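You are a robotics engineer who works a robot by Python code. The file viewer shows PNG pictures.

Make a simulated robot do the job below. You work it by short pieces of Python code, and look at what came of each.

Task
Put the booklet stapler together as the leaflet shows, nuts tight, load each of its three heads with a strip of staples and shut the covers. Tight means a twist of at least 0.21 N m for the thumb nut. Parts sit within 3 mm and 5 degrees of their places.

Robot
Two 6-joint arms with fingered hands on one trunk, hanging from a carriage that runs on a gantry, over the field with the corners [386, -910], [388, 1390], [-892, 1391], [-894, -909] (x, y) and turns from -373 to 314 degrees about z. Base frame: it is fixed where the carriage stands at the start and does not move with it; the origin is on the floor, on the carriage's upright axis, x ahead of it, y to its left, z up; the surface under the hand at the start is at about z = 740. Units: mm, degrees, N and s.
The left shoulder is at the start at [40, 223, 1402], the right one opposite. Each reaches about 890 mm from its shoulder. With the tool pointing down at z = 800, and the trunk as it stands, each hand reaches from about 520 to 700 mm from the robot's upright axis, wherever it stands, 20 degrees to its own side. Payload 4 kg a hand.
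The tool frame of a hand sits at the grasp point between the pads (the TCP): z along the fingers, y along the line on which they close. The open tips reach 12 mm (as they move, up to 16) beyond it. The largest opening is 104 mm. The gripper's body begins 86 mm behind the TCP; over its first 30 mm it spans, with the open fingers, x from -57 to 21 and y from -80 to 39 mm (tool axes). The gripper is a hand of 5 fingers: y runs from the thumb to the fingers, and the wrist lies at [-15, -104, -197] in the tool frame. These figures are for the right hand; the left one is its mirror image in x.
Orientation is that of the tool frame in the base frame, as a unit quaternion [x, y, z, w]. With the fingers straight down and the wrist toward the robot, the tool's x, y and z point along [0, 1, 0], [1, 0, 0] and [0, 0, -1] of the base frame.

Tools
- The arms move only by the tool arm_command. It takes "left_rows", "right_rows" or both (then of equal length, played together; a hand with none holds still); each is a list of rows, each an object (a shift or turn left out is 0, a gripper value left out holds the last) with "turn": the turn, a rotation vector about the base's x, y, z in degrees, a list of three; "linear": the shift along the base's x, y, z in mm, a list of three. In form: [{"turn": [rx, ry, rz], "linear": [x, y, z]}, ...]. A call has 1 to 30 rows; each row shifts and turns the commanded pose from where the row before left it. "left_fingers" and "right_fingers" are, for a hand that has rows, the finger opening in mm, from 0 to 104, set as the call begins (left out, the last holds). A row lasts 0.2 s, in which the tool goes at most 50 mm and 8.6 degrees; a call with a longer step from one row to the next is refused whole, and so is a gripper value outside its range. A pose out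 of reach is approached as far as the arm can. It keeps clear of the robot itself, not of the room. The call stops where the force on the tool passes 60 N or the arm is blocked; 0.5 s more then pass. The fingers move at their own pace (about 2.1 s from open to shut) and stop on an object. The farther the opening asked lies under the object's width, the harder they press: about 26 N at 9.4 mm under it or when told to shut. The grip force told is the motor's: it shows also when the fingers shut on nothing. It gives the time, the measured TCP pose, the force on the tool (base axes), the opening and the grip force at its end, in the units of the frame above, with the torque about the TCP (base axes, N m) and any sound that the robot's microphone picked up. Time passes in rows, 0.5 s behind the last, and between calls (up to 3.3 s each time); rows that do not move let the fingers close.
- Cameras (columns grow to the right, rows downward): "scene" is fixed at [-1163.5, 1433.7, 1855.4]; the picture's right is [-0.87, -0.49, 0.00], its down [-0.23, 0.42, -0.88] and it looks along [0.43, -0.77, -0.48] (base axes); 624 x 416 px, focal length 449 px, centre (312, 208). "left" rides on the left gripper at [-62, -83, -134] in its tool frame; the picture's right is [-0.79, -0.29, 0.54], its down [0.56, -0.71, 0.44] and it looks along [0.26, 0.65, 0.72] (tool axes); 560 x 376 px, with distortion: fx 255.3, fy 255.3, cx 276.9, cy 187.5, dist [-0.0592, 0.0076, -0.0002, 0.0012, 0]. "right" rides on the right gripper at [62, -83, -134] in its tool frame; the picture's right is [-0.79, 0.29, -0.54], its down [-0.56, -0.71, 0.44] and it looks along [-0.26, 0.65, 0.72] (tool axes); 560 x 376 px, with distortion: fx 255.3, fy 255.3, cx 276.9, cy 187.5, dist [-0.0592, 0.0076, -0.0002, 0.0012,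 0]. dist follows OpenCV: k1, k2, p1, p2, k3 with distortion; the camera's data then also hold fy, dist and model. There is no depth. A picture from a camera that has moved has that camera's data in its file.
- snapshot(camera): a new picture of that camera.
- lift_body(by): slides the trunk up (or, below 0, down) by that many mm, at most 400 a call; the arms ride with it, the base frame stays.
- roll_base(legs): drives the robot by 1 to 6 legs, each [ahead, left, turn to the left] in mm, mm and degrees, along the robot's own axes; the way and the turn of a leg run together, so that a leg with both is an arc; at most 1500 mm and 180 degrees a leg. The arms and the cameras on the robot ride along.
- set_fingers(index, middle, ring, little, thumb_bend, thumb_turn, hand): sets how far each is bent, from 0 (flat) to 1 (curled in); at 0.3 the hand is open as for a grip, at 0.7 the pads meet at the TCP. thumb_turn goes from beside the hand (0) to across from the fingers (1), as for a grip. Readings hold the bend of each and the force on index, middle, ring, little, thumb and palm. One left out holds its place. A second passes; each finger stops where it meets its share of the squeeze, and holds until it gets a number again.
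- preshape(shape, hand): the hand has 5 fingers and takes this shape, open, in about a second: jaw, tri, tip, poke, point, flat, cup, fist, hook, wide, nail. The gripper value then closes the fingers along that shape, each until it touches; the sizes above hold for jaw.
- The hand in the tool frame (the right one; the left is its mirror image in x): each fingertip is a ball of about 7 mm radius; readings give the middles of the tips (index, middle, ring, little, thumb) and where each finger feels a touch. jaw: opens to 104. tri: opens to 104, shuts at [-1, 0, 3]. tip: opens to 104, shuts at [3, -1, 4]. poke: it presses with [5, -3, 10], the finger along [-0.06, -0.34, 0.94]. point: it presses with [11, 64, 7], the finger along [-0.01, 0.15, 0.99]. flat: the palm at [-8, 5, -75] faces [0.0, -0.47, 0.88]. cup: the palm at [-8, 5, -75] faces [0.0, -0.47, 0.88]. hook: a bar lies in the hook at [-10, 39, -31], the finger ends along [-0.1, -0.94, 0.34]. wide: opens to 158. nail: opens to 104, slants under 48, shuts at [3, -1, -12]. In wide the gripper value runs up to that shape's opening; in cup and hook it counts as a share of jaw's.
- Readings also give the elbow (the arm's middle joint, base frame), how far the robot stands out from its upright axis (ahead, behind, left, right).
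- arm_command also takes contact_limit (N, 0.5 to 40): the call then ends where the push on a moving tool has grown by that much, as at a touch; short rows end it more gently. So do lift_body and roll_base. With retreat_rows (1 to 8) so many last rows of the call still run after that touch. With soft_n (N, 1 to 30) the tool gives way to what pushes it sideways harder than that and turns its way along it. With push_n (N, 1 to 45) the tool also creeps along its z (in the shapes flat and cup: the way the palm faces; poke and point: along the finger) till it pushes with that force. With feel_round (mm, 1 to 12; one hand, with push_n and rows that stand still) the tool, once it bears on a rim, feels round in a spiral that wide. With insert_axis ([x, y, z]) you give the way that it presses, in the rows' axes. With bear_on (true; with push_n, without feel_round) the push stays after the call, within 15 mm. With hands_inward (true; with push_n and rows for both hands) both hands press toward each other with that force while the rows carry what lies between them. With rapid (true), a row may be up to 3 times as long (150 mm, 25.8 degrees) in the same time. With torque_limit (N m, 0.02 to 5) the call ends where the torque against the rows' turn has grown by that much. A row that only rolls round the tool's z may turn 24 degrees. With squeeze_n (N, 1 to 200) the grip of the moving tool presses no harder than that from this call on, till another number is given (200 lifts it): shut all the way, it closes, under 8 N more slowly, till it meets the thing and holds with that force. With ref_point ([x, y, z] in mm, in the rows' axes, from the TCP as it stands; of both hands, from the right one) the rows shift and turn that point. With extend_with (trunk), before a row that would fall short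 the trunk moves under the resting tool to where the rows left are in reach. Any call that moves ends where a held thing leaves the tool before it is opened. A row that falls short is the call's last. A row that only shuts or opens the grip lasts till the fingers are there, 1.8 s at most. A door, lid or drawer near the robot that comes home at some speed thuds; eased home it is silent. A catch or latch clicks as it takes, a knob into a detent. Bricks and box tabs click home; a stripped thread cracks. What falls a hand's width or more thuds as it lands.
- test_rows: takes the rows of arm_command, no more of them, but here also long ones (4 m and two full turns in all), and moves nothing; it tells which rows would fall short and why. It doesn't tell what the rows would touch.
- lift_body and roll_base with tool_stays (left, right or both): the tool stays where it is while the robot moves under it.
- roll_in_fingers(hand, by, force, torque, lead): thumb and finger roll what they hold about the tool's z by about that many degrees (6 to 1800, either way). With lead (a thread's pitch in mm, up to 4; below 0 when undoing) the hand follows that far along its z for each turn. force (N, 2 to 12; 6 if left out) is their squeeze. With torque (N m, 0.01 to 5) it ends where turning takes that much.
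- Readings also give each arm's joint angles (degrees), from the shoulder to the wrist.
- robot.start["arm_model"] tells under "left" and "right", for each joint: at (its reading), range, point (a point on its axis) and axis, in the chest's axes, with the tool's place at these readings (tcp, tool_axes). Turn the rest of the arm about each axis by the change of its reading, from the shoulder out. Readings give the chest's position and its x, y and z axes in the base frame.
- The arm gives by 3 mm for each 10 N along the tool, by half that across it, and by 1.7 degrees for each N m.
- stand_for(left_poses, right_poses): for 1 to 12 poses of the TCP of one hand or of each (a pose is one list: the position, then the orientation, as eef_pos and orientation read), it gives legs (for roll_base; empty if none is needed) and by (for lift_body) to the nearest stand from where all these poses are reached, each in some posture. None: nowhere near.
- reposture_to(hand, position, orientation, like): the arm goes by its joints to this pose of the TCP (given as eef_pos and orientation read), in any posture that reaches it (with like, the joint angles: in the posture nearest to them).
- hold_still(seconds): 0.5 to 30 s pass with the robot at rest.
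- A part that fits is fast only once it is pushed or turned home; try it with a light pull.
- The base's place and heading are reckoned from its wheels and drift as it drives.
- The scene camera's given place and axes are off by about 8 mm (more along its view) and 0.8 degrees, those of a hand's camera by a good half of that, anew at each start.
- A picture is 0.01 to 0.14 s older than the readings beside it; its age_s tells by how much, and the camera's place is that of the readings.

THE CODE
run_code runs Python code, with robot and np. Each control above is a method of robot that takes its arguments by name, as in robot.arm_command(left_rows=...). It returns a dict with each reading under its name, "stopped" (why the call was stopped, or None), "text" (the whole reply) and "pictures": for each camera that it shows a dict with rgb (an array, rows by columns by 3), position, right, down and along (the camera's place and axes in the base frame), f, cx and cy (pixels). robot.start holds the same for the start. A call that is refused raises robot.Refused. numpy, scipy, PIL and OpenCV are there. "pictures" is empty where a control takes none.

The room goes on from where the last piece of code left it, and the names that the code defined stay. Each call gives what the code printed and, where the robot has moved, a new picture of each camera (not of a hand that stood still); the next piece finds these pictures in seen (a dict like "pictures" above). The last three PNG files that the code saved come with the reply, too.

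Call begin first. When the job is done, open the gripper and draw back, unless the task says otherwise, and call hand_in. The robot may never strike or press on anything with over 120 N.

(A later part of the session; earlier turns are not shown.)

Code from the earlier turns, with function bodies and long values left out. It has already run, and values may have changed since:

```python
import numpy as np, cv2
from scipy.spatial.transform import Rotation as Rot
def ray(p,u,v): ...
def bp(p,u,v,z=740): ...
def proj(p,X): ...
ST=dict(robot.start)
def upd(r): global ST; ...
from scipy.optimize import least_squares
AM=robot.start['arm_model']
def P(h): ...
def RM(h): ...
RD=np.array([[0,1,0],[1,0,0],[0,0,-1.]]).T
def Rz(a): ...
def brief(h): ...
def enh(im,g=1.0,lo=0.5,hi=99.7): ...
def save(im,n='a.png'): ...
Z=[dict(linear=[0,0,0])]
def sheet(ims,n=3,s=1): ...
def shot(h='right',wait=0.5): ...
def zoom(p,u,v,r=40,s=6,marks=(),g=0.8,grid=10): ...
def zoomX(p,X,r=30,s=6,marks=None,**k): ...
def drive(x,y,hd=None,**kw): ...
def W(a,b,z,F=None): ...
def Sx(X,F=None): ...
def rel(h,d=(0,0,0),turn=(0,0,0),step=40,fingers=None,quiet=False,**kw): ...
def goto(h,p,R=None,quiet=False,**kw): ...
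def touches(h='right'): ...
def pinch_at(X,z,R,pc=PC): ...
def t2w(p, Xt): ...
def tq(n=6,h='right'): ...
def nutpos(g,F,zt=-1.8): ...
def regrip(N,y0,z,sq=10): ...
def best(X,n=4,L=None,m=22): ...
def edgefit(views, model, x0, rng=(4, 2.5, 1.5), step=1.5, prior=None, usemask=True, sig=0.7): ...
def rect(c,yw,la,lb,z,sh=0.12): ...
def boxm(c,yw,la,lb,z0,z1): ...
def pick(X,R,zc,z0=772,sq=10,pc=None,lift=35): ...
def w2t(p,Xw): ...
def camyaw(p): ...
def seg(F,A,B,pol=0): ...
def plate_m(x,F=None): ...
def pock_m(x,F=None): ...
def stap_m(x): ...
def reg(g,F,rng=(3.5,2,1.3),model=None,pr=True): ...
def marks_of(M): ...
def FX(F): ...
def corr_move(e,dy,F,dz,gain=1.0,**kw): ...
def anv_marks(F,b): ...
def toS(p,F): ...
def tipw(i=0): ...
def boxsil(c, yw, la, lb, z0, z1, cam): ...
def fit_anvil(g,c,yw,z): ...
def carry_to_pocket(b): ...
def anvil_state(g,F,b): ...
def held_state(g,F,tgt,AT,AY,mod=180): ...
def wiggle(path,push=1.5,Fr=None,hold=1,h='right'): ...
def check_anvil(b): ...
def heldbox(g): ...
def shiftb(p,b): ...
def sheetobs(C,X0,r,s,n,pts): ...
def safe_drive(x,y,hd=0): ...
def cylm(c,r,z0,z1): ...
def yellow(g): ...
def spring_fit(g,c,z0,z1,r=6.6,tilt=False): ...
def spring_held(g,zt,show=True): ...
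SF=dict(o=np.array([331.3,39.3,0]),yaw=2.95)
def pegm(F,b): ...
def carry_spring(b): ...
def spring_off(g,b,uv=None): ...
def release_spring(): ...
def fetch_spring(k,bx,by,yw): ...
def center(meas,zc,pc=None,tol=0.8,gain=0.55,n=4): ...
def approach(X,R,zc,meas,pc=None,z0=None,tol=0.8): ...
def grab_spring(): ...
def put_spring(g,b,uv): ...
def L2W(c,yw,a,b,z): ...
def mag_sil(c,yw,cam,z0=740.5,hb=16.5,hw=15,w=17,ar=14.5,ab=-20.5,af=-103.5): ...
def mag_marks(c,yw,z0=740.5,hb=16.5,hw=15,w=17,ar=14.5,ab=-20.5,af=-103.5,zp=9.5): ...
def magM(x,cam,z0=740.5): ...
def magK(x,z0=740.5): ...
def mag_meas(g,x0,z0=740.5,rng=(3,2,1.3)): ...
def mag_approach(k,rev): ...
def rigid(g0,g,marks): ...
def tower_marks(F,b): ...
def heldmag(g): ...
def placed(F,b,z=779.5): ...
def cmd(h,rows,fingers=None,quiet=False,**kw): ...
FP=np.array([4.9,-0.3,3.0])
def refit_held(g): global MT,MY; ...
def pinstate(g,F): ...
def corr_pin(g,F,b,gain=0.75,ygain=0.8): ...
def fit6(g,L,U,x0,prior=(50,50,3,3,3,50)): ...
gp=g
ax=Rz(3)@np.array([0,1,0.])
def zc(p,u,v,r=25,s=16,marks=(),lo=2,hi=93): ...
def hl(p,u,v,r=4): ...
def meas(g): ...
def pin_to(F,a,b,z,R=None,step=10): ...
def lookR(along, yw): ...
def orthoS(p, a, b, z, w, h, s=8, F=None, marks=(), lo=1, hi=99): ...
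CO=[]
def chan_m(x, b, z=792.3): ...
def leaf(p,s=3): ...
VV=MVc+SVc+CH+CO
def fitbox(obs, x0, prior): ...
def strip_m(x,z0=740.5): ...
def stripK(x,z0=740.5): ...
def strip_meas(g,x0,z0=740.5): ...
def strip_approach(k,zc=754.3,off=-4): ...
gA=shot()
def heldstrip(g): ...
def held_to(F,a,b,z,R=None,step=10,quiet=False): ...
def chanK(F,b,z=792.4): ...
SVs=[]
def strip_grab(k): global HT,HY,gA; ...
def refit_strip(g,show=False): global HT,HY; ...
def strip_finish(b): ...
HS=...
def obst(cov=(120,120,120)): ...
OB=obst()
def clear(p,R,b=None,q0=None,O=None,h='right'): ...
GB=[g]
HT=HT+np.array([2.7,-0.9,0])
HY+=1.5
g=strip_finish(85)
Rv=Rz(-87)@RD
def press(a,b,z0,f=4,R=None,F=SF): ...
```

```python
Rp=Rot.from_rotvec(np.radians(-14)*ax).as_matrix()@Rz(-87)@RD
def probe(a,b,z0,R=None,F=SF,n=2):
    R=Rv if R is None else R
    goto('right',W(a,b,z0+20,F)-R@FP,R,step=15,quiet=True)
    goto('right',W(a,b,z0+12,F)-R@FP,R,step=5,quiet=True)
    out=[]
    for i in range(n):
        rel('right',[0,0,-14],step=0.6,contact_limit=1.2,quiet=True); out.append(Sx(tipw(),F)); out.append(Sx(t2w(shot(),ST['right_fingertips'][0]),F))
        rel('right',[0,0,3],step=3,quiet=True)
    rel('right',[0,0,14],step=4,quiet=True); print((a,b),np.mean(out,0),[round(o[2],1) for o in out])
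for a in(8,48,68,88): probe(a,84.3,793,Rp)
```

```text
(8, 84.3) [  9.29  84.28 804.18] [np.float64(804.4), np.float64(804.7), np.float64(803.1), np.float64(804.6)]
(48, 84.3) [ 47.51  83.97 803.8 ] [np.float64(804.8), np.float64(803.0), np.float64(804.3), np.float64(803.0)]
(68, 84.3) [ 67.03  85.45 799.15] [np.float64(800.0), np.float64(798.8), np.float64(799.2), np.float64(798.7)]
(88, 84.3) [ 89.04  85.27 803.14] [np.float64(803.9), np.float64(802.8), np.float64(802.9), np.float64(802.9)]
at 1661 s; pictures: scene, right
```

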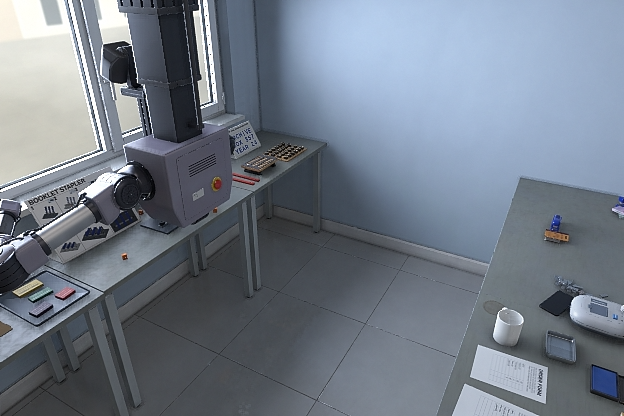

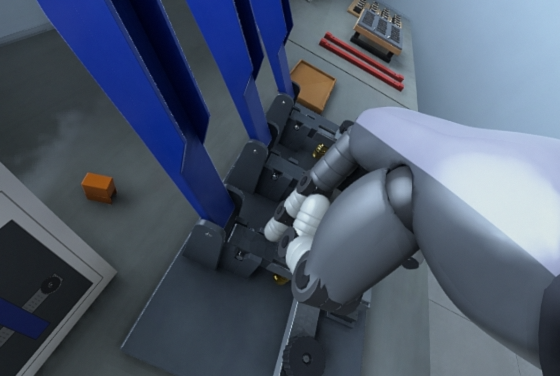

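```python
def Rl(yw,lean_a=0,lean_b=0):
    # hand yaw, then lean about the stapler's b axis (+: wrist toward the rear) and about its a axis (+: wrist toward the right)
    return Rot.from_rotvec(np.radians(lean_b)*Rz(2.95)[:,0]).as_matrix()@Rot.from_rotvec(np.radians(lean_a)*ax).as_matrix()@Rz(yw)@RD
for yw,la in((-103,0),(-103,-10),(77,0),(77,-10)):
    R=Rl(yw,la)
    for z in(801,815):
        print(yw,la,clear(pinch_at(W(68,0,0,SF),z,R),R,(-151,403)))
obs=[(gp,(1,-1,1),(42,80)),(gp,(-1,-1,1),(73,94)),(gp,(-1,1,1),(62,106)),(gp,(-1,-1,0),(74.5,117.5)),(gp,(-1,1,0),(65.5,128)),(gp,(1,1,0),(35,115))]
obs+=[(GB[0],(-1,1,1),(294,65)),(GB[0],(1,-1,1),(305,74.5)),(GB[0],(1,-1,0),(294.5,88.5)),(GB[0],(-1,-1,0),(284,81.5))]
x,res=fitbox(obs,np.array([557,131,20,20,12.6,18.]),np.array([9,9,9,1,1,2.])); print(x,res); PG={'p3':x[:3].copy()}
obs=[(VV[9],s,uv) for s,uv in zip([(1,1,1),(1,-1,1),(-1,-1,1),(-1,1,1),(-1,1,0),(-1,-1,0)],[(104,249.5),(124,253.5),(114.5,283),(92.5,280),(90.5,287.5),(110.5,290.5)])]
obs+=[(VV[7],s,uv) for s,uv in zip([(1,1,1),(1,-1,1),(-1,-1,1),(1,-1,0),(-1,-1,0)],[(5,192.5),(31,196),(20.5,227),(38,210),(28.5,240)])]
x,res=fitbox(obs,np.array([248,-70,28,20,12.6,18.]),np.array([9,9,9,3,3,3.])); print(x,res); PG['p1']=x[:3].copy()
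print(bp(GB[0],274,46,741),bp(GB[0],362,100,741),bp(GB[0],297,37,743),bp(seen['right'],117,273,741) if 'seen' in globals() else '')
```

```text
-103 0 ([32.0, -2.0, 0.0, 56.0, -38.0, -97.0, 103.0], np.float64(0.0), 12, [95.0, 192.0, 1003.0], {'covL': (11, 'h16'), 'covC': (29, 'h10'), 'covR': (51, 'h1'), 'leaf': (106, 'h16')})
-103 0 ([32.0, -2.0, 0.0, 59.0, -38.0, -99.0, 101.0], np.float64(0.0), 11, [95.0, 192.0, 1003.0], {'covL': (18, 'h16'), 'covC': (33, 'h10'), 'covR': (53, 'h1'), 'leaf': (111, 'h16')})
-103 -10 ([25.0, -2.0, 0.0, 67.0, -37.0, -92.0, 106.0], np.float64(0.0), 12, [61.0, 192.0, 981.0], {'covL': (38, 'h16'), 'covC': (33, 'h10'), 'covR': (54, 'h1'), 'leaf': (131, 'h16')})
-103 -10 ([25.0, -2.0, 0.0, 69.0, -37.0, -94.0, 104.0], np.float64(0.0), 12, [62.0, 192.0, 981.0], {'covL': (43, 'h10'), 'covC': (35, 'h9'), 'covR': (56, 'h1'), 'leaf': (136, 'h16')})
77 0 ([35.0, 21.0, 0.0, 59.0, 55.0, -93.0, -85.0], np.float64(0.0), 17, [97.0, 55.0, 1034.0], {'covL': (46, 'h1'), 'covC': (8, 'h8'), 'covR': (46, 'h13'), 'leaf': (160, 'h1')})
77 0 ([34.0, 22.0, 0.0, 62.0, 55.0, -95.0, -83.0], np.float64(0.0), 15, [94.0, 51.0, 1033.0], {'covL': (48, 'h1'), 'covC': (14, 'h8'), 'covR': (53, 'h10'), 'leaf': (165, 'h1')})
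77 -10 ([26.0, 24.0, 0.0, 71.0, 61.0, -86.0, -86.0], np.float64(0.0), 24, [55.0, 38.0, 1012.0], {'covL': (49, 'h1'), 'covC': (21, 'h8'), 'covR': (54, 'h10'), 'leaf': (163, 'h1')})
77 -10 ([26.0, 25.0, 0.0, 73.0, 61.0, -87.0, -84.0], np.float64(0.0), 23, [54.0, 35.0, 1013.0], {'covL': (51, 'h1'), 'covC': (27, 'h8'), 'covR': (56, 'h10'), 'leaf': (168, 'h1')})
[557.64 132.34  19.26  19.37  12.24  23.42] [-0.1 -0.1  0.3  0.5  0.5 -0.1 -0.1 -0.8 -0.7 -0.1 -0.1  0.1 -0.2 -1.1 -0.2  1.7  0.4 -0.6 -0.1 -0.3]
[247.34 -70.62  28.14  19.74  12.25  23.39] [-0.  -0.1  0.   0.1 -0.4  0.8 -0.1  0.3  0.5 -0.5  0.1 -0.5 -0.2 -0.   0.2 -0.4 -0.1  0.6 -0.2  0.3  0.2 -0.5]
[505.17 183.15 741.  ] [686.47 266.9  741.  ] [519.6  266.07 743.  ] [502.85 173.95 741.  ]
at 1661 s; pictures: none, as the robot has not moved
```

```python
PL,PW,PH=19.6,12.3,23.4
up=np.array([np.sin(np.radians(25)),0,np.cos(np.radians(25))])
OB['leaf']=np.array([np.array([503,y,741.])+up*s for y in np.arange(175,590,10) for s in np.arange(0,305,10)])
OB['wall']=np.array([[x,y,z] for x,z in((785,760),(785,800),(785,850),(745,880),(745,900),(760,930),(780,1000),(780,1100)) for y in np.arange(-500,600,20)],float)
def Rgrip(phi,lam,skew=14.5,tilt=0):
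    # pinch line (thumb->finger) along azimuth phi, hand rotated by lam about it
    d=Rz(phi)[:,0]; n=Rz(phi)[:,1]
    return Rot.from_rotvec(np.radians(tilt)*n).as_matrix()@Rot.from_rotvec(np.radians(lam)*d).as_matrix()@Rz(phi-skew)@RD
PC3=np.array([3.4,-0.9,3.6])
def hand_clear(p,R,O=None):
    O=OB if O is None else O; out={}
    S=[(np.array(p)+R@np.array(c),r,'h%d'%i) for i,(c,r) in enumerate(HS)]
    for k,X in O.items():
        m=min((np.linalg.norm(X-c,axis=1).min()-r,n) for c,r,n in S); out[k]=(round(m[0]),m[1])
    m=min((c[2]-r-741,n) for c,r,n in S[1:9]+S[10:]); out['tab']=(round(m[0]),m[1])
    return out
X=np.r_[PG['p3'][:2],757.]
res=[]
for k in range(4):
    phi=PG['p3'][2]+90*k
    for lam in range(-80,81,10):
        R=Rgrip(phi,lam); o=hand_clear(X-R@PC3,R); res.append((min(v[0] for v in o.values()),round(phi),lam,o,(X+R@np.array([-15,-104,-197])).round()))
res.sort(key=lambda t:-t[0])
for r_ in res[:14]: print(r_)
```

```text
(18, 109, 30, {'covL': (44, 'h16'), 'covC': (18, 'h16'), 'covR': (73, 'h16'), 'leaf': (24, 'h3'), 'wall': (24, 'h15'), 'tab': (26, 'h1')}, array([676.,  63., 933.]))
(15, 289, -50, {'covL': (68, 'h8'), 'covC': (95, 'h0'), 'covR': (152, 'h0'), 'leaf': (24, 'h13'), 'wall': (22, 'h15'), 'tab': (15, 'h10')}, array([673., 283., 875.]))
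(10, 199, -30, {'covL': (34, 'h4'), 'covC': (42, 'h4'), 'covR': (102, 'h14'), 'leaf': (19, 'h8'), 'wall': (10, 'h15'), 'tab': (24, 'h10')}, array([692.,  64., 922.]))
(6, 199, -20, {'covL': (25, 'h4'), 'covC': (44, 'h3'), 'covR': (113, 'h3'), 'leaf': (6, 'h8'), 'wall': (27, 'h15'), 'tab': (27, 'h10')}, array([682.,  93., 938.]))
(5, 289, -40, {'covL': (54, 'h5'), 'covC': (86, 'h5'), 'covR': (152, 'h0'), 'leaf': (5, 'h13'), 'wall': (45, 'h15'), 'tab': (20, 'h10')}, array([651., 276., 901.]))
(-5, 199, -40, {'covL': (42, 'h5'), 'covC': (41, 'h4'), 'covR': (95, 'h13'), 'leaf': (33, 'h8'), 'wall': (-5, 'h15'), 'tab': (20, 'h10')}, array([701.,  39., 901.]))
(-7, 109, 20, {'covL': (39, 'h16'), 'covC': (-7, 'h16'), 'covR': (57, 'h16'), 'leaf': (11, 'h3'), 'wall': (57, 'h15'), 'tab': (28, 'h1')}, array([645.,  52., 946.]))
(-7, 199, -10, {'covL': (21, 'h4'), 'covC': (49, 'h3'), 'covR': (117, 'h16'), 'leaf': (-7, 'h8'), 'wall': (42, 'h15'), 'tab': (30, 'h10')}, array([671., 124., 949.]))
(-7, 289, -60, {'covL': (76, 'h9'), 'covC': (95, 'h0'), 'covR': (152, 'h0'), 'leaf': (31, 'h8'), 'wall': (12, 'h15'), 'tab': (-7, 'h16')}, array([690., 289., 846.]))
(-8, 199, -60, {'covL': (57, 'h1'), 'covC': (54, 'h2'), 'covR': (90, 'h4'), 'leaf': (46, 'h0'), 'wall': (-8, 'h15'), 'tab': (-7, 'h16')}, array([714.,   0., 846.]))
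(-9, 109, 40, {'covL': (59, 'h16'), 'covC': (46, 'h16'), 'covR': (94, 'h16'), 'leaf': (32, 'h1'), 'wall': (-9, 'h15'), 'tab': (20, 'h8')}, array([703.,  73., 915.]))
(-13, 19, -30, {'covL': (-13, 'h14'), 'covC': (64, 'h13'), 'covR': (142, 'h8'), 'leaf': (-9, 'h4'), 'wall': (158, 'h4'), 'tab': (24, 'h10')}, array([423., 200., 922.]))
(-13, 199, -50, {'covL': (55, 'h5'), 'covC': (46, 'h4'), 'covR': (92, 'h13'), 'leaf': (46, 'h0'), 'wall': (-13, 'h15'), 'tab': (15, 'h10')}, array([708.,  17., 875.]))
(-16, 19, -60, {'covL': (12, 'h11'), 'covC': (80, 'h10'), 'covR': (151, 'h9'), 'leaf': (-16, 'h4'), 'wall': (177, 'h4'), 'tab': (-7, 'h16')}, array([401., 264., 846.]))
at 1661 s; pictures: none, as the robot has not moved
```

```python
save(sheet([enh(p['rgb'],0.6) for p in(GB[0],GB[1],SVs[0],CO[0])],2,1.4),'a.png')
print([p['position'].round() for p in(GB[0],GB[1],SVs[0],CO[0])])
```

```text
[array([ 555., -219.,  931.]), array([ 548., -213.,  885.]), array([ 347., -283.,  944.]), array([ 315.,   44., 1017.])]
at 1661 s; pictures: a.png
```

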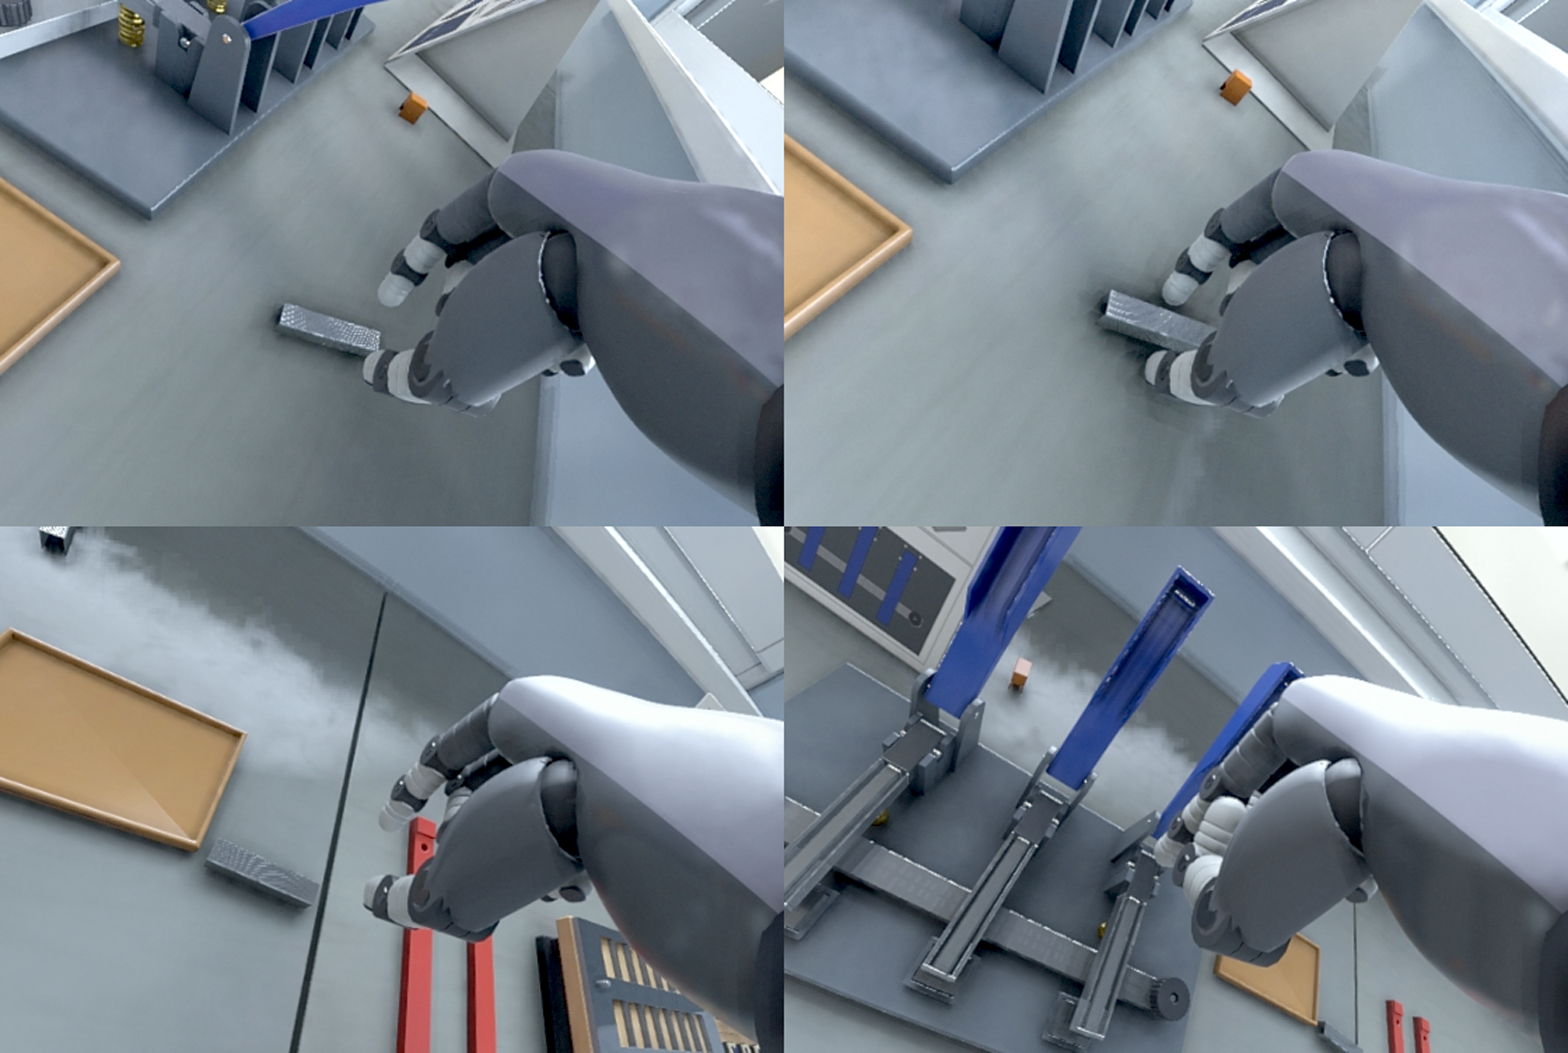

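```python
def xz(obs):
    A=np.zeros((2,2));b=np.zeros(2)
    for p,u,v in obs:
        o,d=ray(p,u,v); o=o[[0,2]]; d=d[[0,2]]/np.linalg.norm(d[[0,2]]); M=np.eye(2)-np.outer(d,d); A+=M;b+=M@o
    X=np.linalg.solve(A,b); r=[]
    for p,u,v in obs:
        o,d=ray(p,u,v); o=o[[0,2]]; d=d[[0,2]]/np.linalg.norm(d[[0,2]]); r.append(round(float(d[0]*(X-o)[1]-d[1]*(X-o)[0]),1))
    return X,r
print(xz([(GB[0],500,125),(GB[1],543,132),(SVs[0],395,0),(SVs[0],500,121),(CO[0],336,0),(CO[0],461,114)]))
print(xz([(GB[0],546,139),(GB[1],560,118),(SVs[0],413,0),(SVs[0],532,128),(CO[0],354,0),(CO[0],484,121)]))
print(bp(GB[0],382,350,740.5),bp(SVs[0],275,48,740.5))
print(ST['left_joint angles'],np.array(AM['left']['range']).round().tolist(),RM('left').round(2))
```

```text
(array([1042.77,  867.9 ]), [12.8, -3.4, -2.6, 10.8, 3.4, -21.0])
(array([992.4 , 909.63]), [-7.2, 3.2, 11.5, -2.3, 10.4, -15.6])
[ 785.59 -132.53  740.5 ] [ 772.6  -359.92  740.5 ]
[-4.9, 78.8, 0.0, 129.0, 54.2, -64.6, 43.1] [[-66.0, 170.0], [-23.0, 147.0], [0.0, 0.0], [2.0, 144.0], [-164.0, 164.0], [-115.0, 115.0], [-172.0, 172.0]] [[ 0.    1.   -0.  ]
 [ 1.   -0.   -0.01]
 [-0.01 -0.   -1.  ]]
at 1661 s; pictures: none, as the robot has not moved
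```

```python
OB['wall']=np.array([[x,y,z] for x,z in((900,760),(900,800),(900,850),(900,900),(900,950),(900,1000),(900,1100)) for y in np.arange(-600,600,25)],float)
OB['sign']=np.array([[x,y,z] for x in(550,620,700,780) for y in np.arange(-900,-540,40) for z in(760,850,950)],float)
import time; t0=time.time(); res=[]
for phi,lam in((109.3,40),(109.3,50),(199.3,-40),(199.3,-50)):
    R=Rgrip(phi,lam); p=X-R@PC3
    for hd in(0,25,50):
        for bx in(100,200,300):
            for by in(-150,-50,50,150,250):
              for tz in(1280,1380):
                q,e,mg,el,o=clear(p,R,(bx,by,hd,tz))
                if e<1 and mg>4: res.append((min(v[0] for v in o.values()),phi,lam,(bx,by,hd,tz),q,mg,el,o))
res.sort(key=lambda t:(-t[0],-t[5])); print(time.time()-t0,len(res))
for r_ in res[:16]: print(r_)
```

```text
28.40734100341797 92
(46, 199.3, -50, (300, 150, 50, 1280), [-40.0, 40.0, 0.0, 116.0, 101.0, -75.0, -158.0], 10, [571.0, -215.0, 1056.0], {'covL': (55, 'h5'), 'covC': (46, 'h4'), 'covR': (57, 'fore'), 'leaf': (46, 'h0'), 'wall': (137, 'fore'), 'sign': (316, 'upper')})
(39, 199.3, -50, (200, 150, 50, 1280), [-28.0, 47.0, 0.0, 102.0, 111.0, -82.0, -162.0], 6, [536.0, -188.0, 1058.0], {'covL': (55, 'h5'), 'covC': (46, 'h4'), 'covR': (39, 'fore'), 'leaf': (46, 'h0'), 'wall': (137, 'fore'), 'sign': (342, 'upper')})
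(36, 109.3, 50, (200, 250, 50, 1280), [-31.0, 53.0, 0.0, 100.0, 101.0, -76.0, -38.0], 34, [552.0, -102.0, 1085.0], {'covL': (76, 'h0'), 'covC': (70, 'fore'), 'covR': (56, 'fore'), 'leaf': (36, 'h1'), 'wall': (113, 'fore'), 'sign': (432, 'upper')})
(36, 109.3, 50, (300, 250, 50, 1380), [-31.0, 29.0, 0.0, 92.0, 80.0, -79.0, -46.0], 31, [544.0, -68.0, 1106.0], {'covL': (76, 'h0'), 'covC': (67, 'fore'), 'covR': (62, 'fore'), 'leaf': (36, 'h1'), 'wall': (113, 'fore'), 'sign': (471, 'upper')})
(36, 109.3, 50, (200, 250, 50, 1380), [-17.0, 34.0, 0.0, 76.0, 85.0, -86.0, -51.0], 24, [512.0, -28.0, 1100.0], {'covL': (76, 'h0'), 'covC': (49, 'fore'), 'covR': (55, 'fore'), 'leaf': (36, 'h1'), 'wall': (113, 'fore'), 'sign': (508, 'upper')})
(36, 109.3, 50, (300, 250, 50, 1280), [-44.0, 47.0, 0.0, 115.0, 92.0, -67.0, -32.0], 23, [600.0, -133.0, 1092.0], {'covL': (76, 'h0'), 'covC': (74, 'h16'), 'covR': (80, 'fore'), 'leaf': (36, 'h1'), 'wall': (113, 'fore'), 'sign': (404, 'upper')})
(36, 109.3, 50, (100, 150, 50, 1380), [16.0, 27.0, 0.0, 42.0, 70.0, -95.0, -59.0], 15, [487.0, 22.0, 1092.0], {'covL': (63, 'fore'), 'covC': (36, 'fore'), 'covR': (59, 'fore'), 'leaf': (36, 'h1'), 'wall': (113, 'fore'), 'sign': (557, 'upper')})
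(36, 109.3, 50, (100, 250, 50, 1380), [8.0, 34.0, 0.0, 43.0, 78.0, -96.0, -66.0], 14, [489.0, 64.0, 1103.0], {'covL': (55, 'fore'), 'covC': (42, 'fore'), 'covR': (78, 'fore'), 'leaf': (36, 'h1'), 'wall': (113, 'fore'), 'sign': (600, 'upper')})
(36, 109.3, 50, (300, -150, 50, 1380), [21.0, -8.0, 0.0, 48.0, 44.0, -81.0, -36.0], 6, [557.0, -115.0, 1074.0], {'covL': (76, 'h0'), 'covC': (72, 'fore'), 'covR': (52, 'fore'), 'leaf': (36, 'h1'), 'wall': (113, 'fore'), 'sign': (408, 'upper')})
(35, 199.3, -50, (300, 50, 50, 1280), [-25.0, 21.0, 0.0, 115.0, 85.0, -89.0, -146.0], 21, [520.0, -226.0, 977.0], {'covL': (55, 'h5'), 'covC': (46, 'h4'), 'covR': (35, 'fore'), 'leaf': (46, 'h0'), 'wall': (137, 'fore'), 'sign': (291, 'upper')})
(33, 109.3, 50, (300, 150, 50, 1380), [-20.0, 18.0, 0.0, 92.0, 68.0, -86.0, -38.0], 24, [524.0, -94.0, 1062.0], {'covL': (76, 'h0'), 'covC': (52, 'fore'), 'covR': (33, 'fore'), 'leaf': (36, 'h1'), 'wall': (113, 'fore'), 'sign': (434, 'upper')})
(33, 109.3, 50, (200, -50, 50, 1380), [19.0, 6.0, 0.0, 51.0, 55.0, -89.0, -42.0], 20, [516.0, -78.0, 1067.0], {'covL': (76, 'h0'), 'covC': (46, 'fore'), 'covR': (33, 'fore'), 'leaf': (36, 'h1'), 'wall': (113, 'fore'), 'sign': (452, 'upper')})
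(33, 199.3, -40, (200, 150, 50, 1280), [-28.0, 47.0, 0.0, 109.0, 102.0, -81.0, -148.0], 20, [534.0, -190.0, 1059.0], {'covL': (42, 'h5'), 'covC': (41, 'h4'), 'covR': (37, 'fore'), 'leaf': (33, 'h8'), 'wall': (144, 'fore'), 'sign': (340, 'upper')})
(33, 199.3, -40, (300, 150, 50, 1280), [-39.0, 37.0, 0.0, 122.0, 89.0, -78.0, -143.0], 16, [558.0, -212.0, 1049.0], {'covL': (42, 'h5'), 'covC': (41, 'h4'), 'covR': (47, 'fore'), 'leaf': (33, 'h8'), 'wall': (144, 'fore'), 'sign': (316, 'upper')})
(33, 199.3, -40, (300, 150, 50, 1380), [-30.0, 22.0, 0.0, 100.0, 79.0, -86.0, -158.0], 10, [513.0, -147.0, 1089.0], {'covL': (42, 'h5'), 'covC': (41, 'h4'), 'covR': (36, 'fore'), 'leaf': (33, 'h8'), 'wall': (144, 'fore'), 'sign': (391, 'upper')})
(33, 199.3, -40, (300, 250, 50, 1280), [-57.0, 58.0, 0.0, 119.0, 108.0, -58.0, -162.0], 6, [634.0, -154.0, 1154.0], {'covL': (42, 'h5'), 'covC': (41, 'h4'), 'covR': (90, 'fore'), 'leaf': (33, 'h8'), 'wall': (144, 'fore'), 'sign': (408, 'upper')})
at 1661 s; pictures: none, as the robot has not moved
```

```python
goto('right',[320,100,850],Rz(-80)@RD,step=20,quiet=True)
upd(robot.preshape(shape='tip',hand='right')); cmd('right',Z*9,fingers=27,quiet=True)
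drive(-245,295,0)
def pushK(x,z0=740.5): return boxm(x,x[2],PL,PW,z0,z0+PH)
def push_m(x,cam,z0=740.5):
    t=rect(x,x[2],PL,PW,z0+PH,0.1); M=list(t)
    for i,sg in enumerate(rect(x,x[2],PL,PW,z0,0.1)):
        mid=(sg[0]+sg[1])/2
        if i in(1,3) and (mid-np.array([x[0],x[1],z0]))@(cam-mid)>0: M.append(sg)
    return M
def push_meas(g,x0,z0=740.5,rng=(4,2,1.3)): return edgefit([g],lambda x:push_m(x,g['position'],z0),x0,rng=rng,prior=[3,3,4],step=0.8)
def grip_at(X,R): return np.array(X,float)-R@PC3
x0=PG['p1']; R=Rgrip(x0[2]-90,10,16)
print(clear(grip_at([*x0[:2],758],R),R))
goto('right',grip_at([*x0[:2],790],R),R,step=20)
g=shot(); o=push_meas(g,x0); print(o)
save(zoomX(g,np.r_[x0[:2],752],40,10,marks=pushK(o[0]),g=0.8),'a.png')
```

```text
base [-244.9   297.8    -0.25] R [226.7 -86.2 849.2] L [ 220.6  719.2 1053.1] None 
([7.0, 1.0, 0.0, 84.0, -31.0, -77.0, 84.0], np.float64(0.0), 15, [-132.0, 66.0, 946.0], {'covL': (197, 'h16'), 'covC': (178, 'h16'), 'covR': (183, 'h16'), 'leaf': (305, 'h16'), 'wall': (610, 'h16'), 'sign': (544, 'h2')})
right t=1671.8 p=[244.4 -72.3 792.7] F=[0.3, -0.5, -0.8] T=[0.0, 0.0, 0.0] gap=25.3 gf=0.0 ff=[0.1, 0.0, 0.1, 0.0, 0.0, 0.0] stop=None err [ 0.69  0.19 -0.23] [-0.1   0.2  -0.04] []
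(array([248.27, -70.83,  27.63]), 0.13, 22)
at 1672 s; pictures: scene, right, left, a.png
```

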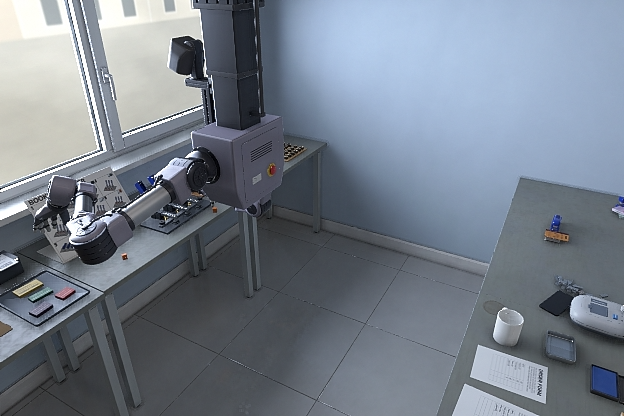

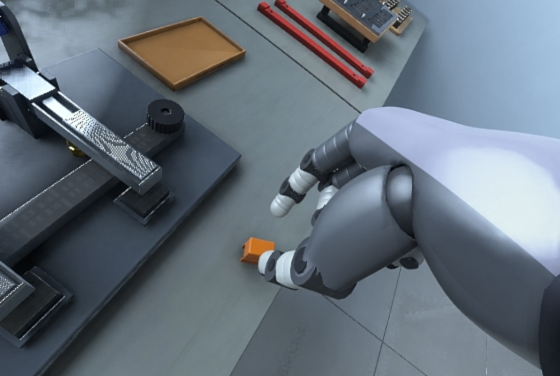

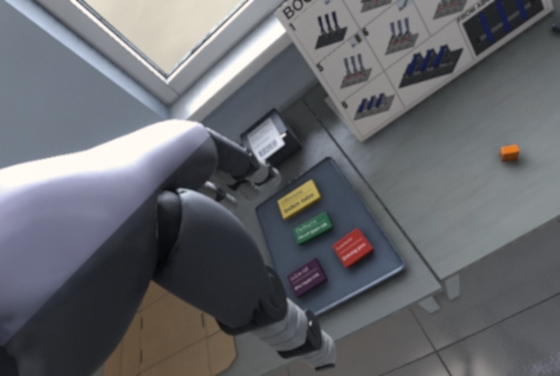

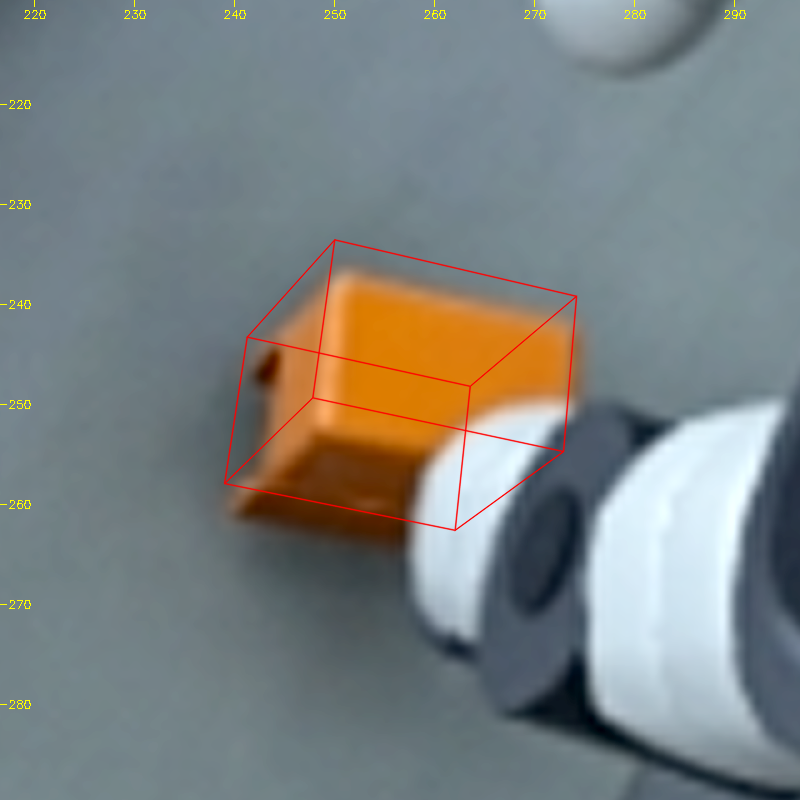

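```python
def orange(g):
    a=g['rgb'].astype(float); o=np.clip((a[...,0]-a[...,2])/(a[...,0]+a[...,2]+10)*2.5,0,1)
    return o
def push_hull(x,g,z0):
    C=[L2W(x,x[2],sa*PL/2,sb*PW/2,z0+sz*PH) for sa in(1,-1) for sb in(1,-1) for sz in(0,1)]
    return cv2.convexHull(proj(g,np.array(C)).astype(np.float32))[:,0]
def push_fit(g,x0,z0=740.5,prior=(6,6,6),fixyaw=False):
    # outline of the orange area must lie on the outline of the box (robustly; fingers hide part of it)
    O=orange(g); u,v=proj(g,np.r_[x0[:2],z0+12]); r=40; u0,v0=int(u)-r,int(v)-r
    sub=cv2.warpAffine(O,np.array([[4,0,-4*u0],[0,4,-4*v0]],float),(8*r,8*r),flags=cv2.INTER_CUBIC)
    cs,_=cv2.findContours((sub>0.5).astype(np.uint8),cv2.RETR_EXTERNAL,cv2.CHAIN_APPROX_NONE); c=max(cs,key=len)[::3,0]/4+(u0,v0)
    def f(x):
        H=push_hull(x,g,z0); A=H; B=np.roll(H,-1,0); d=B-A; n=np.stack([d[:,1],-d[:,0]],1); n/=np.linalg.norm(n,axis=1)[:,None]+1e-9
        if ((H.mean(0)-A)*n).sum()>0: n=-n
        s=((c[:,None]-A[None])*n[None]).sum(2).max(1)
        s=np.where(s>0,s,-0.8*np.tanh(-s/0.8))
        return np.r_[s,(x-x0)/np.array(prior)*2]
    s=least_squares(f,np.array(x0,float),diff_step=1e-4); return s.x,round(float(np.mean(np.abs(s.fun[:-3])<0.5)),2)
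o=push_fit(g,PG['p1']); print(o)
save(zoomX(g,np.r_[x0[:2],752],30,12,marks=pushK(o[0]),g=0.8),'a.png')
```

```text
(array([246.47, -69.27,  28.11]), 0.61)
at 1672 s; pictures: a.png
```

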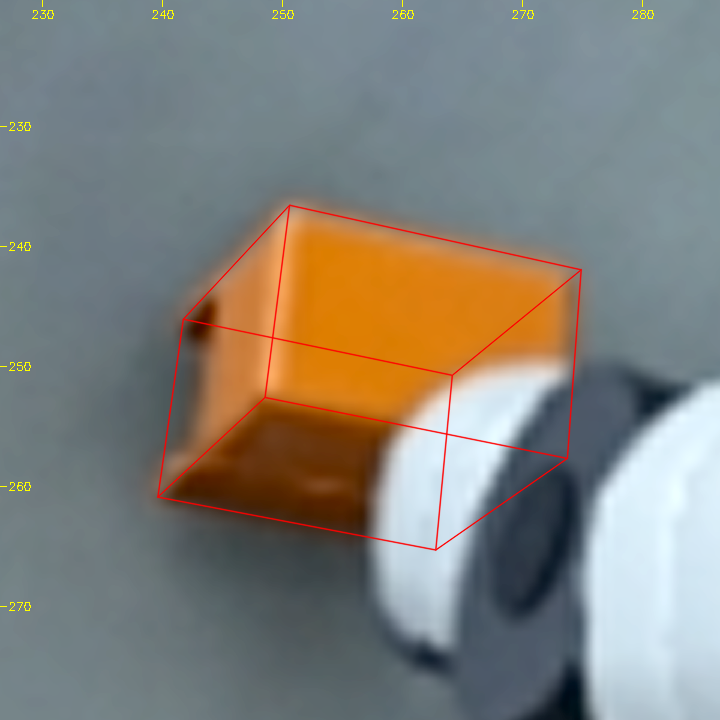

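```python
def push_approach(k,R,zg=759,pre=(0,0,18),tol=0.8):
    x0=PG[k]
    goto('right',grip_at(np.r_[x0[:2],zg]+pre,R),R,quiet=True,step=10)
    r=rel('right',grip_at([*x0[:2],zg],R)-P('right'),step=2.5,contact_limit=2,quiet=True)
    if r['stopped']: print('TOUCH',brief('right'))
    for i in range(4):
        g=shot(); x,q=push_fit(g,PG[k]); c=t2w(g,PC3); cz=(c[2]+(P('right')+RM('right')@PC3)[2])/2
        e=np.r_[x[:2]-c[:2],zg-cz]; print('off',e,x,q)
        if (np.linalg.norm(e[:2])<tol and abs(e[2])<1.2) or i==3 or np.linalg.norm(e)>7: break
        rel('right',e*0.6,quiet=True)
    PG[k]=x; save(zoom(g,268,235,40,10,marks=pushK(x),g=0.8),'a.png'); return g
PG['p1']=o[0]; g=push_approach('p1',R)
```

```text
off [-0.11 -0.55 -1.4 ] [247.42 -71.48  29.19] 0.74
off [0.1  0.4  0.33] [246.97 -68.73  28.58] 0.7
at 1677 s; pictures: scene, right, a.png
```

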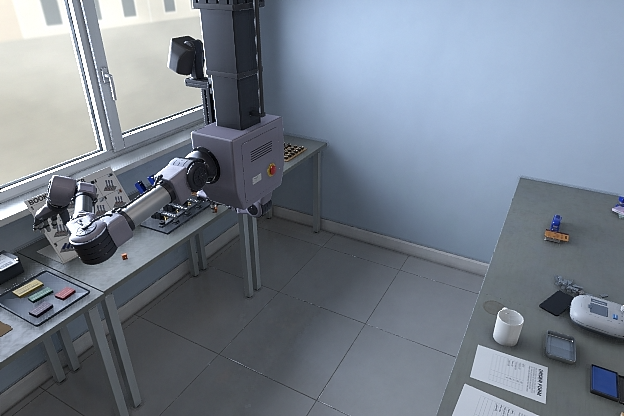

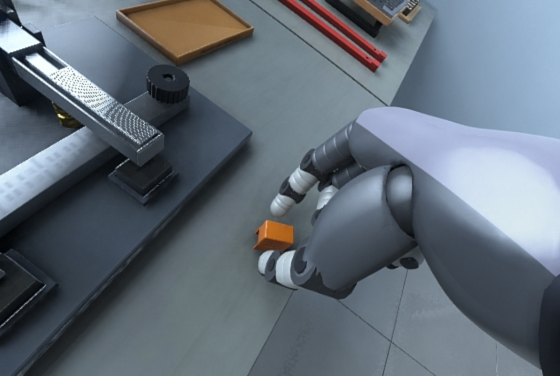

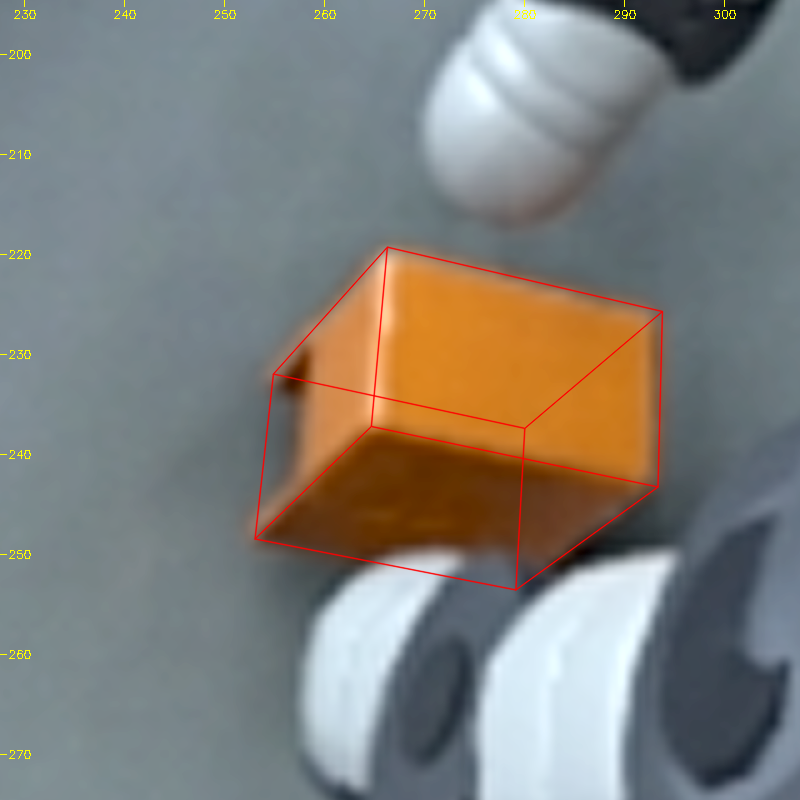

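```python
def toolR(g): o=t2w(g,[0,0,0]); return np.stack([t2w(g,e)-o for e in np.eye(3)],1)
def heldpush(g):
    c=t2w(g,HT); Rw=toolR(g)@HR
    return [c+(Rw@np.array(s).T).T for s in boxm([0,0],0,PL,PW,0,PH)]
def push_grab(k,lift=(0,0,25)):
    global HT,HR,gA
    cmd('right',Z*10,fingers=0,squeeze_n=6); print(touches())
    gA=shot(); x,q=push_fit(gA,PG[k]); print(x,q)
    HT=w2t(gA,np.r_[x[:2],740.5]); HR=toolR(gA).T@Rz(x[2]); print(HT,'dz pose',t2w(gA,[0,0,0])[2]-P('right')[2])
    rel('right',lift,step=5)
    g=shot(); print(touches())
    save(np.hstack([zoom(gA,268,235,35,9,marks=heldpush(gA),g=0.7),zoom(g,268,235,35,9,marks=heldpush(g),g=0.7)]),'a.png')
push_grab('p1')
```

```text
right t=1680.1 p=[243.2 -71.7 762. ] F=[-0.1, 0.0, 0.4] T=[-0.02, 0.03, 0.0] gap=8.2 gf=5.1 ff=[5.2, 0.1, 0.0, 0.0, 5.2, 0.0] stop=None right joints allow a turn about the tool's z of: [100.0, -240.0]
[array([6.2, 3.8, 3.8]), array([ 1.2, -7.7,  3.2])]
[246.39 -68.06  32.68] 0.45
[ 0.02 -1.3  21.09] dz pose -0.8235907987461815
right t=1682.0 p=[244.8 -73.4 786.7] F=[0.4, -0.1, 0.0] T=[-0.02, 0.0, 0.04] gap=8.2 gf=6.1 ff=[5.3, 0.1, 0.0, 0.1, 5.3, 0.0] stop=None right joints allow a turn about the tool's z of: [70.0, -210.0]
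[array([4.9, 3.9, 4.2]), array([ 2.4, -7.9,  3.1])]
at 1683 s; pictures: scene, right, a.png
```

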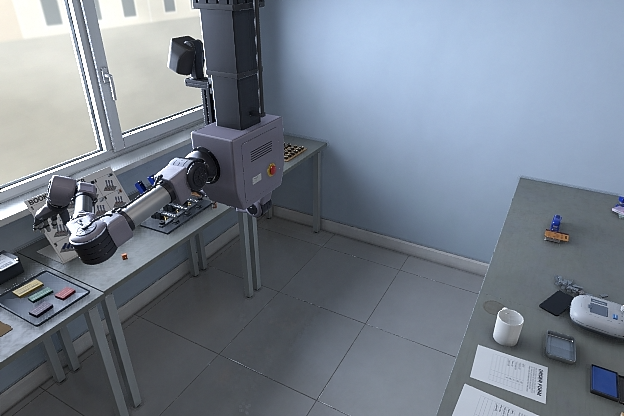

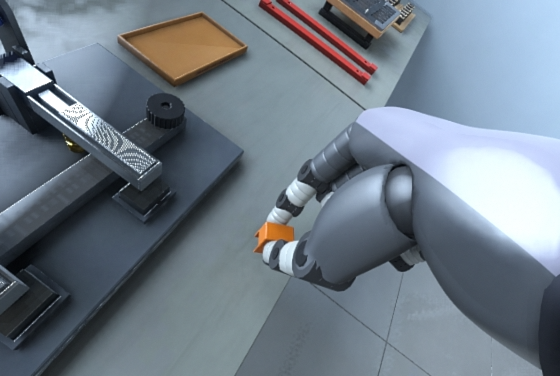

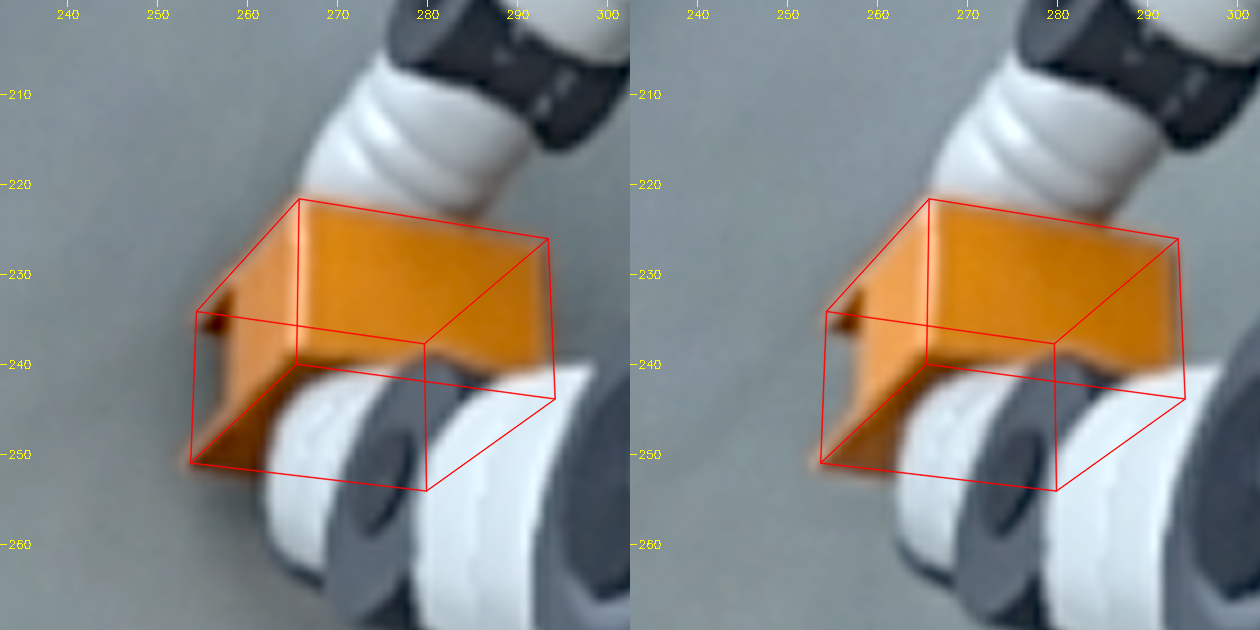

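```python
Rq=Rz(2.95)@HR.T
goto('right',[250,-60,845],Rq,step=15,quiet=True)
drive(-151,318,0)
print(clear(W(68,-85,783.5,SF)-Rq@HT,Rq))
held_to(SF,60,-85,815,Rq,step=15,quiet=True)
held_to(SF,68,-85,798,Rq,step=5)
def gapK(F,b):
    return [np.array([W(a,b+bb,793.5,F) for a,bb in((90,8.3),(78.8,8.3),(78.8,-8.3),(90,-8.3))])]+[np.array([W(a,b+bb,792.3,F) for a in(78.6,50)]) for bb in(8.4,7,-7,-8.4)]
def pshow(b,n='a.png'):
    g=shot(); c=Sx(t2w(g,HT),SF); Rw=Rz(-2.95)@toolR(g)@HR; print(c,Rot.from_matrix(Rw).as_euler('xyz',degrees=True))
    save(np.hstack([zc(g,258,238,30,11,hi=80),zoom(g,258,238,30,11,marks=heldpush(g)+gapK(SF,b),g=0.6,grid=5)]),n); return g
g=pshow(-85)
```

```text
base [-150.8   318.4    -0.25] R [342.5 -39.9 845.5] L [ 315.4  738.9 1053.7] None 
([27.0, -2.0, 0.0, 64.0, -37.0, -93.0, 110.0], np.float64(0.0), 12, [72.0, 108.0, 991.0], {'covL': (89, 'h16'), 'covC': (38, 'h16'), 'covR': (31, 'h10'), 'leaf': (176, 'h16'), 'wall': (415, 'h16'), 'sign': (512, 'h2')})
right t=1690.8 p=[400.4 -43.4 818.6] F=[-0.4, 0.5, -0.4] T=[-0.01, -0.01, 0.01] gap=9.8 gf=6.3 ff=[6.1, 0.0, 0.0, 0.0, 6.0, 0.1] stop=None err [ 1.   -0.18 -0.08] [ 0.12 -0.35  0.24] []
[ 69.05 -85.11 798.34] [ 0.05 -0.41  0.34]
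at 1691 s; pictures: scene, right, left, a.png
```

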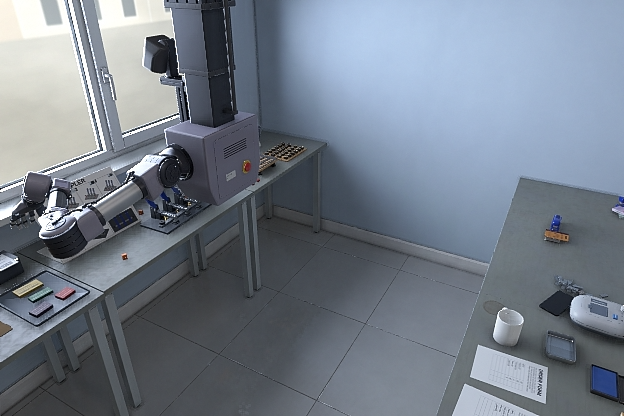

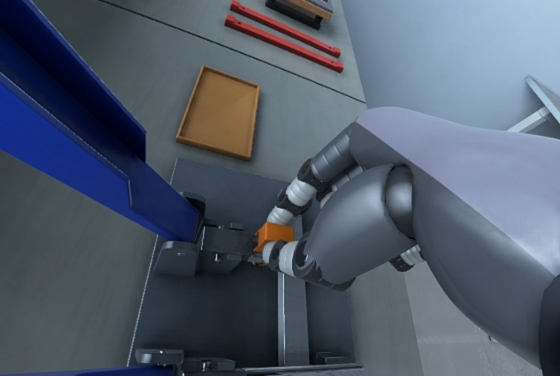

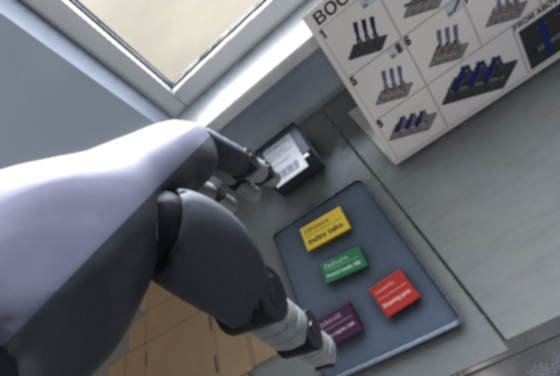

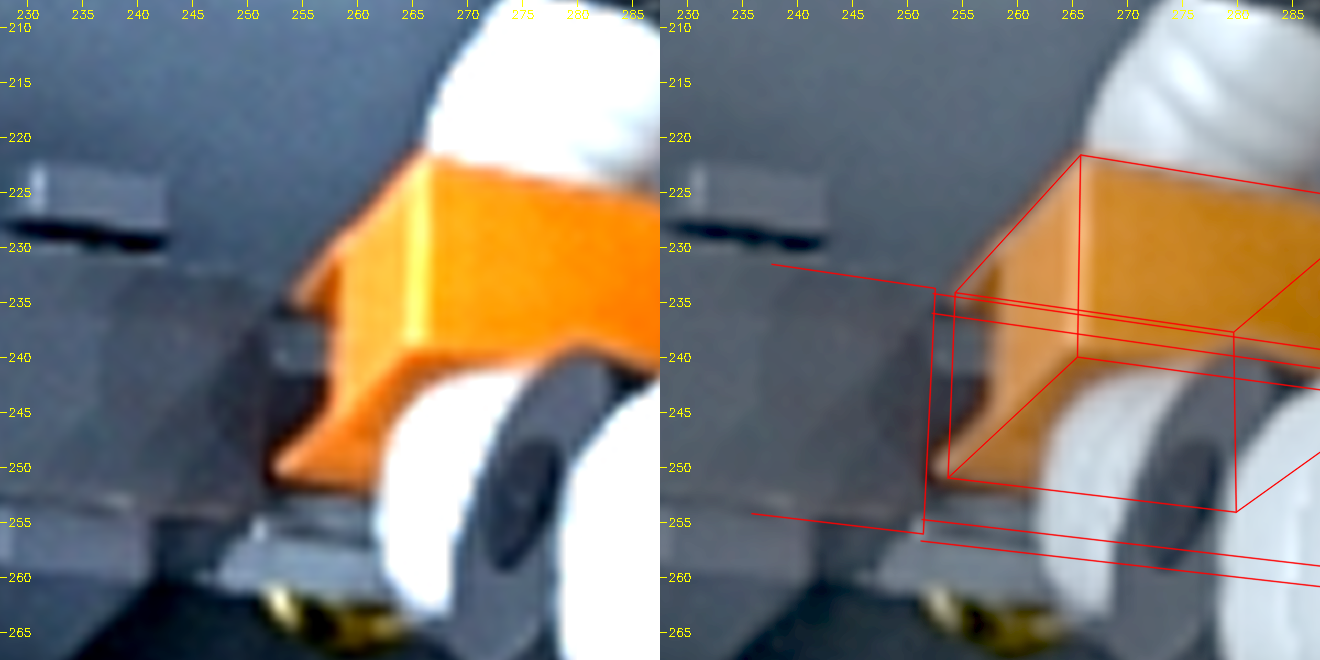

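```python
cmd('right',[dict(linear=[-0.55,-0.2,-1.0])]*3+Z)
g=pshow(-85)
```

```text
right t=1692.2 p=[398.5 -43.4 815. ] F=[0.3, -0.7, 0.0] T=[-0.01, 0.0, -0.03] gap=9.8 gf=5.8 ff=[6.1, 0.1, 0.1, 0.0, 6.0, 0.0] stop=None right joints allow a turn about the tool's z of: [70.0, -270.0]
[ 68.65 -85.06 794.66] [ 0.12 -0.42  0.21]
at 1693 s; pictures: scene, right, a.png
```

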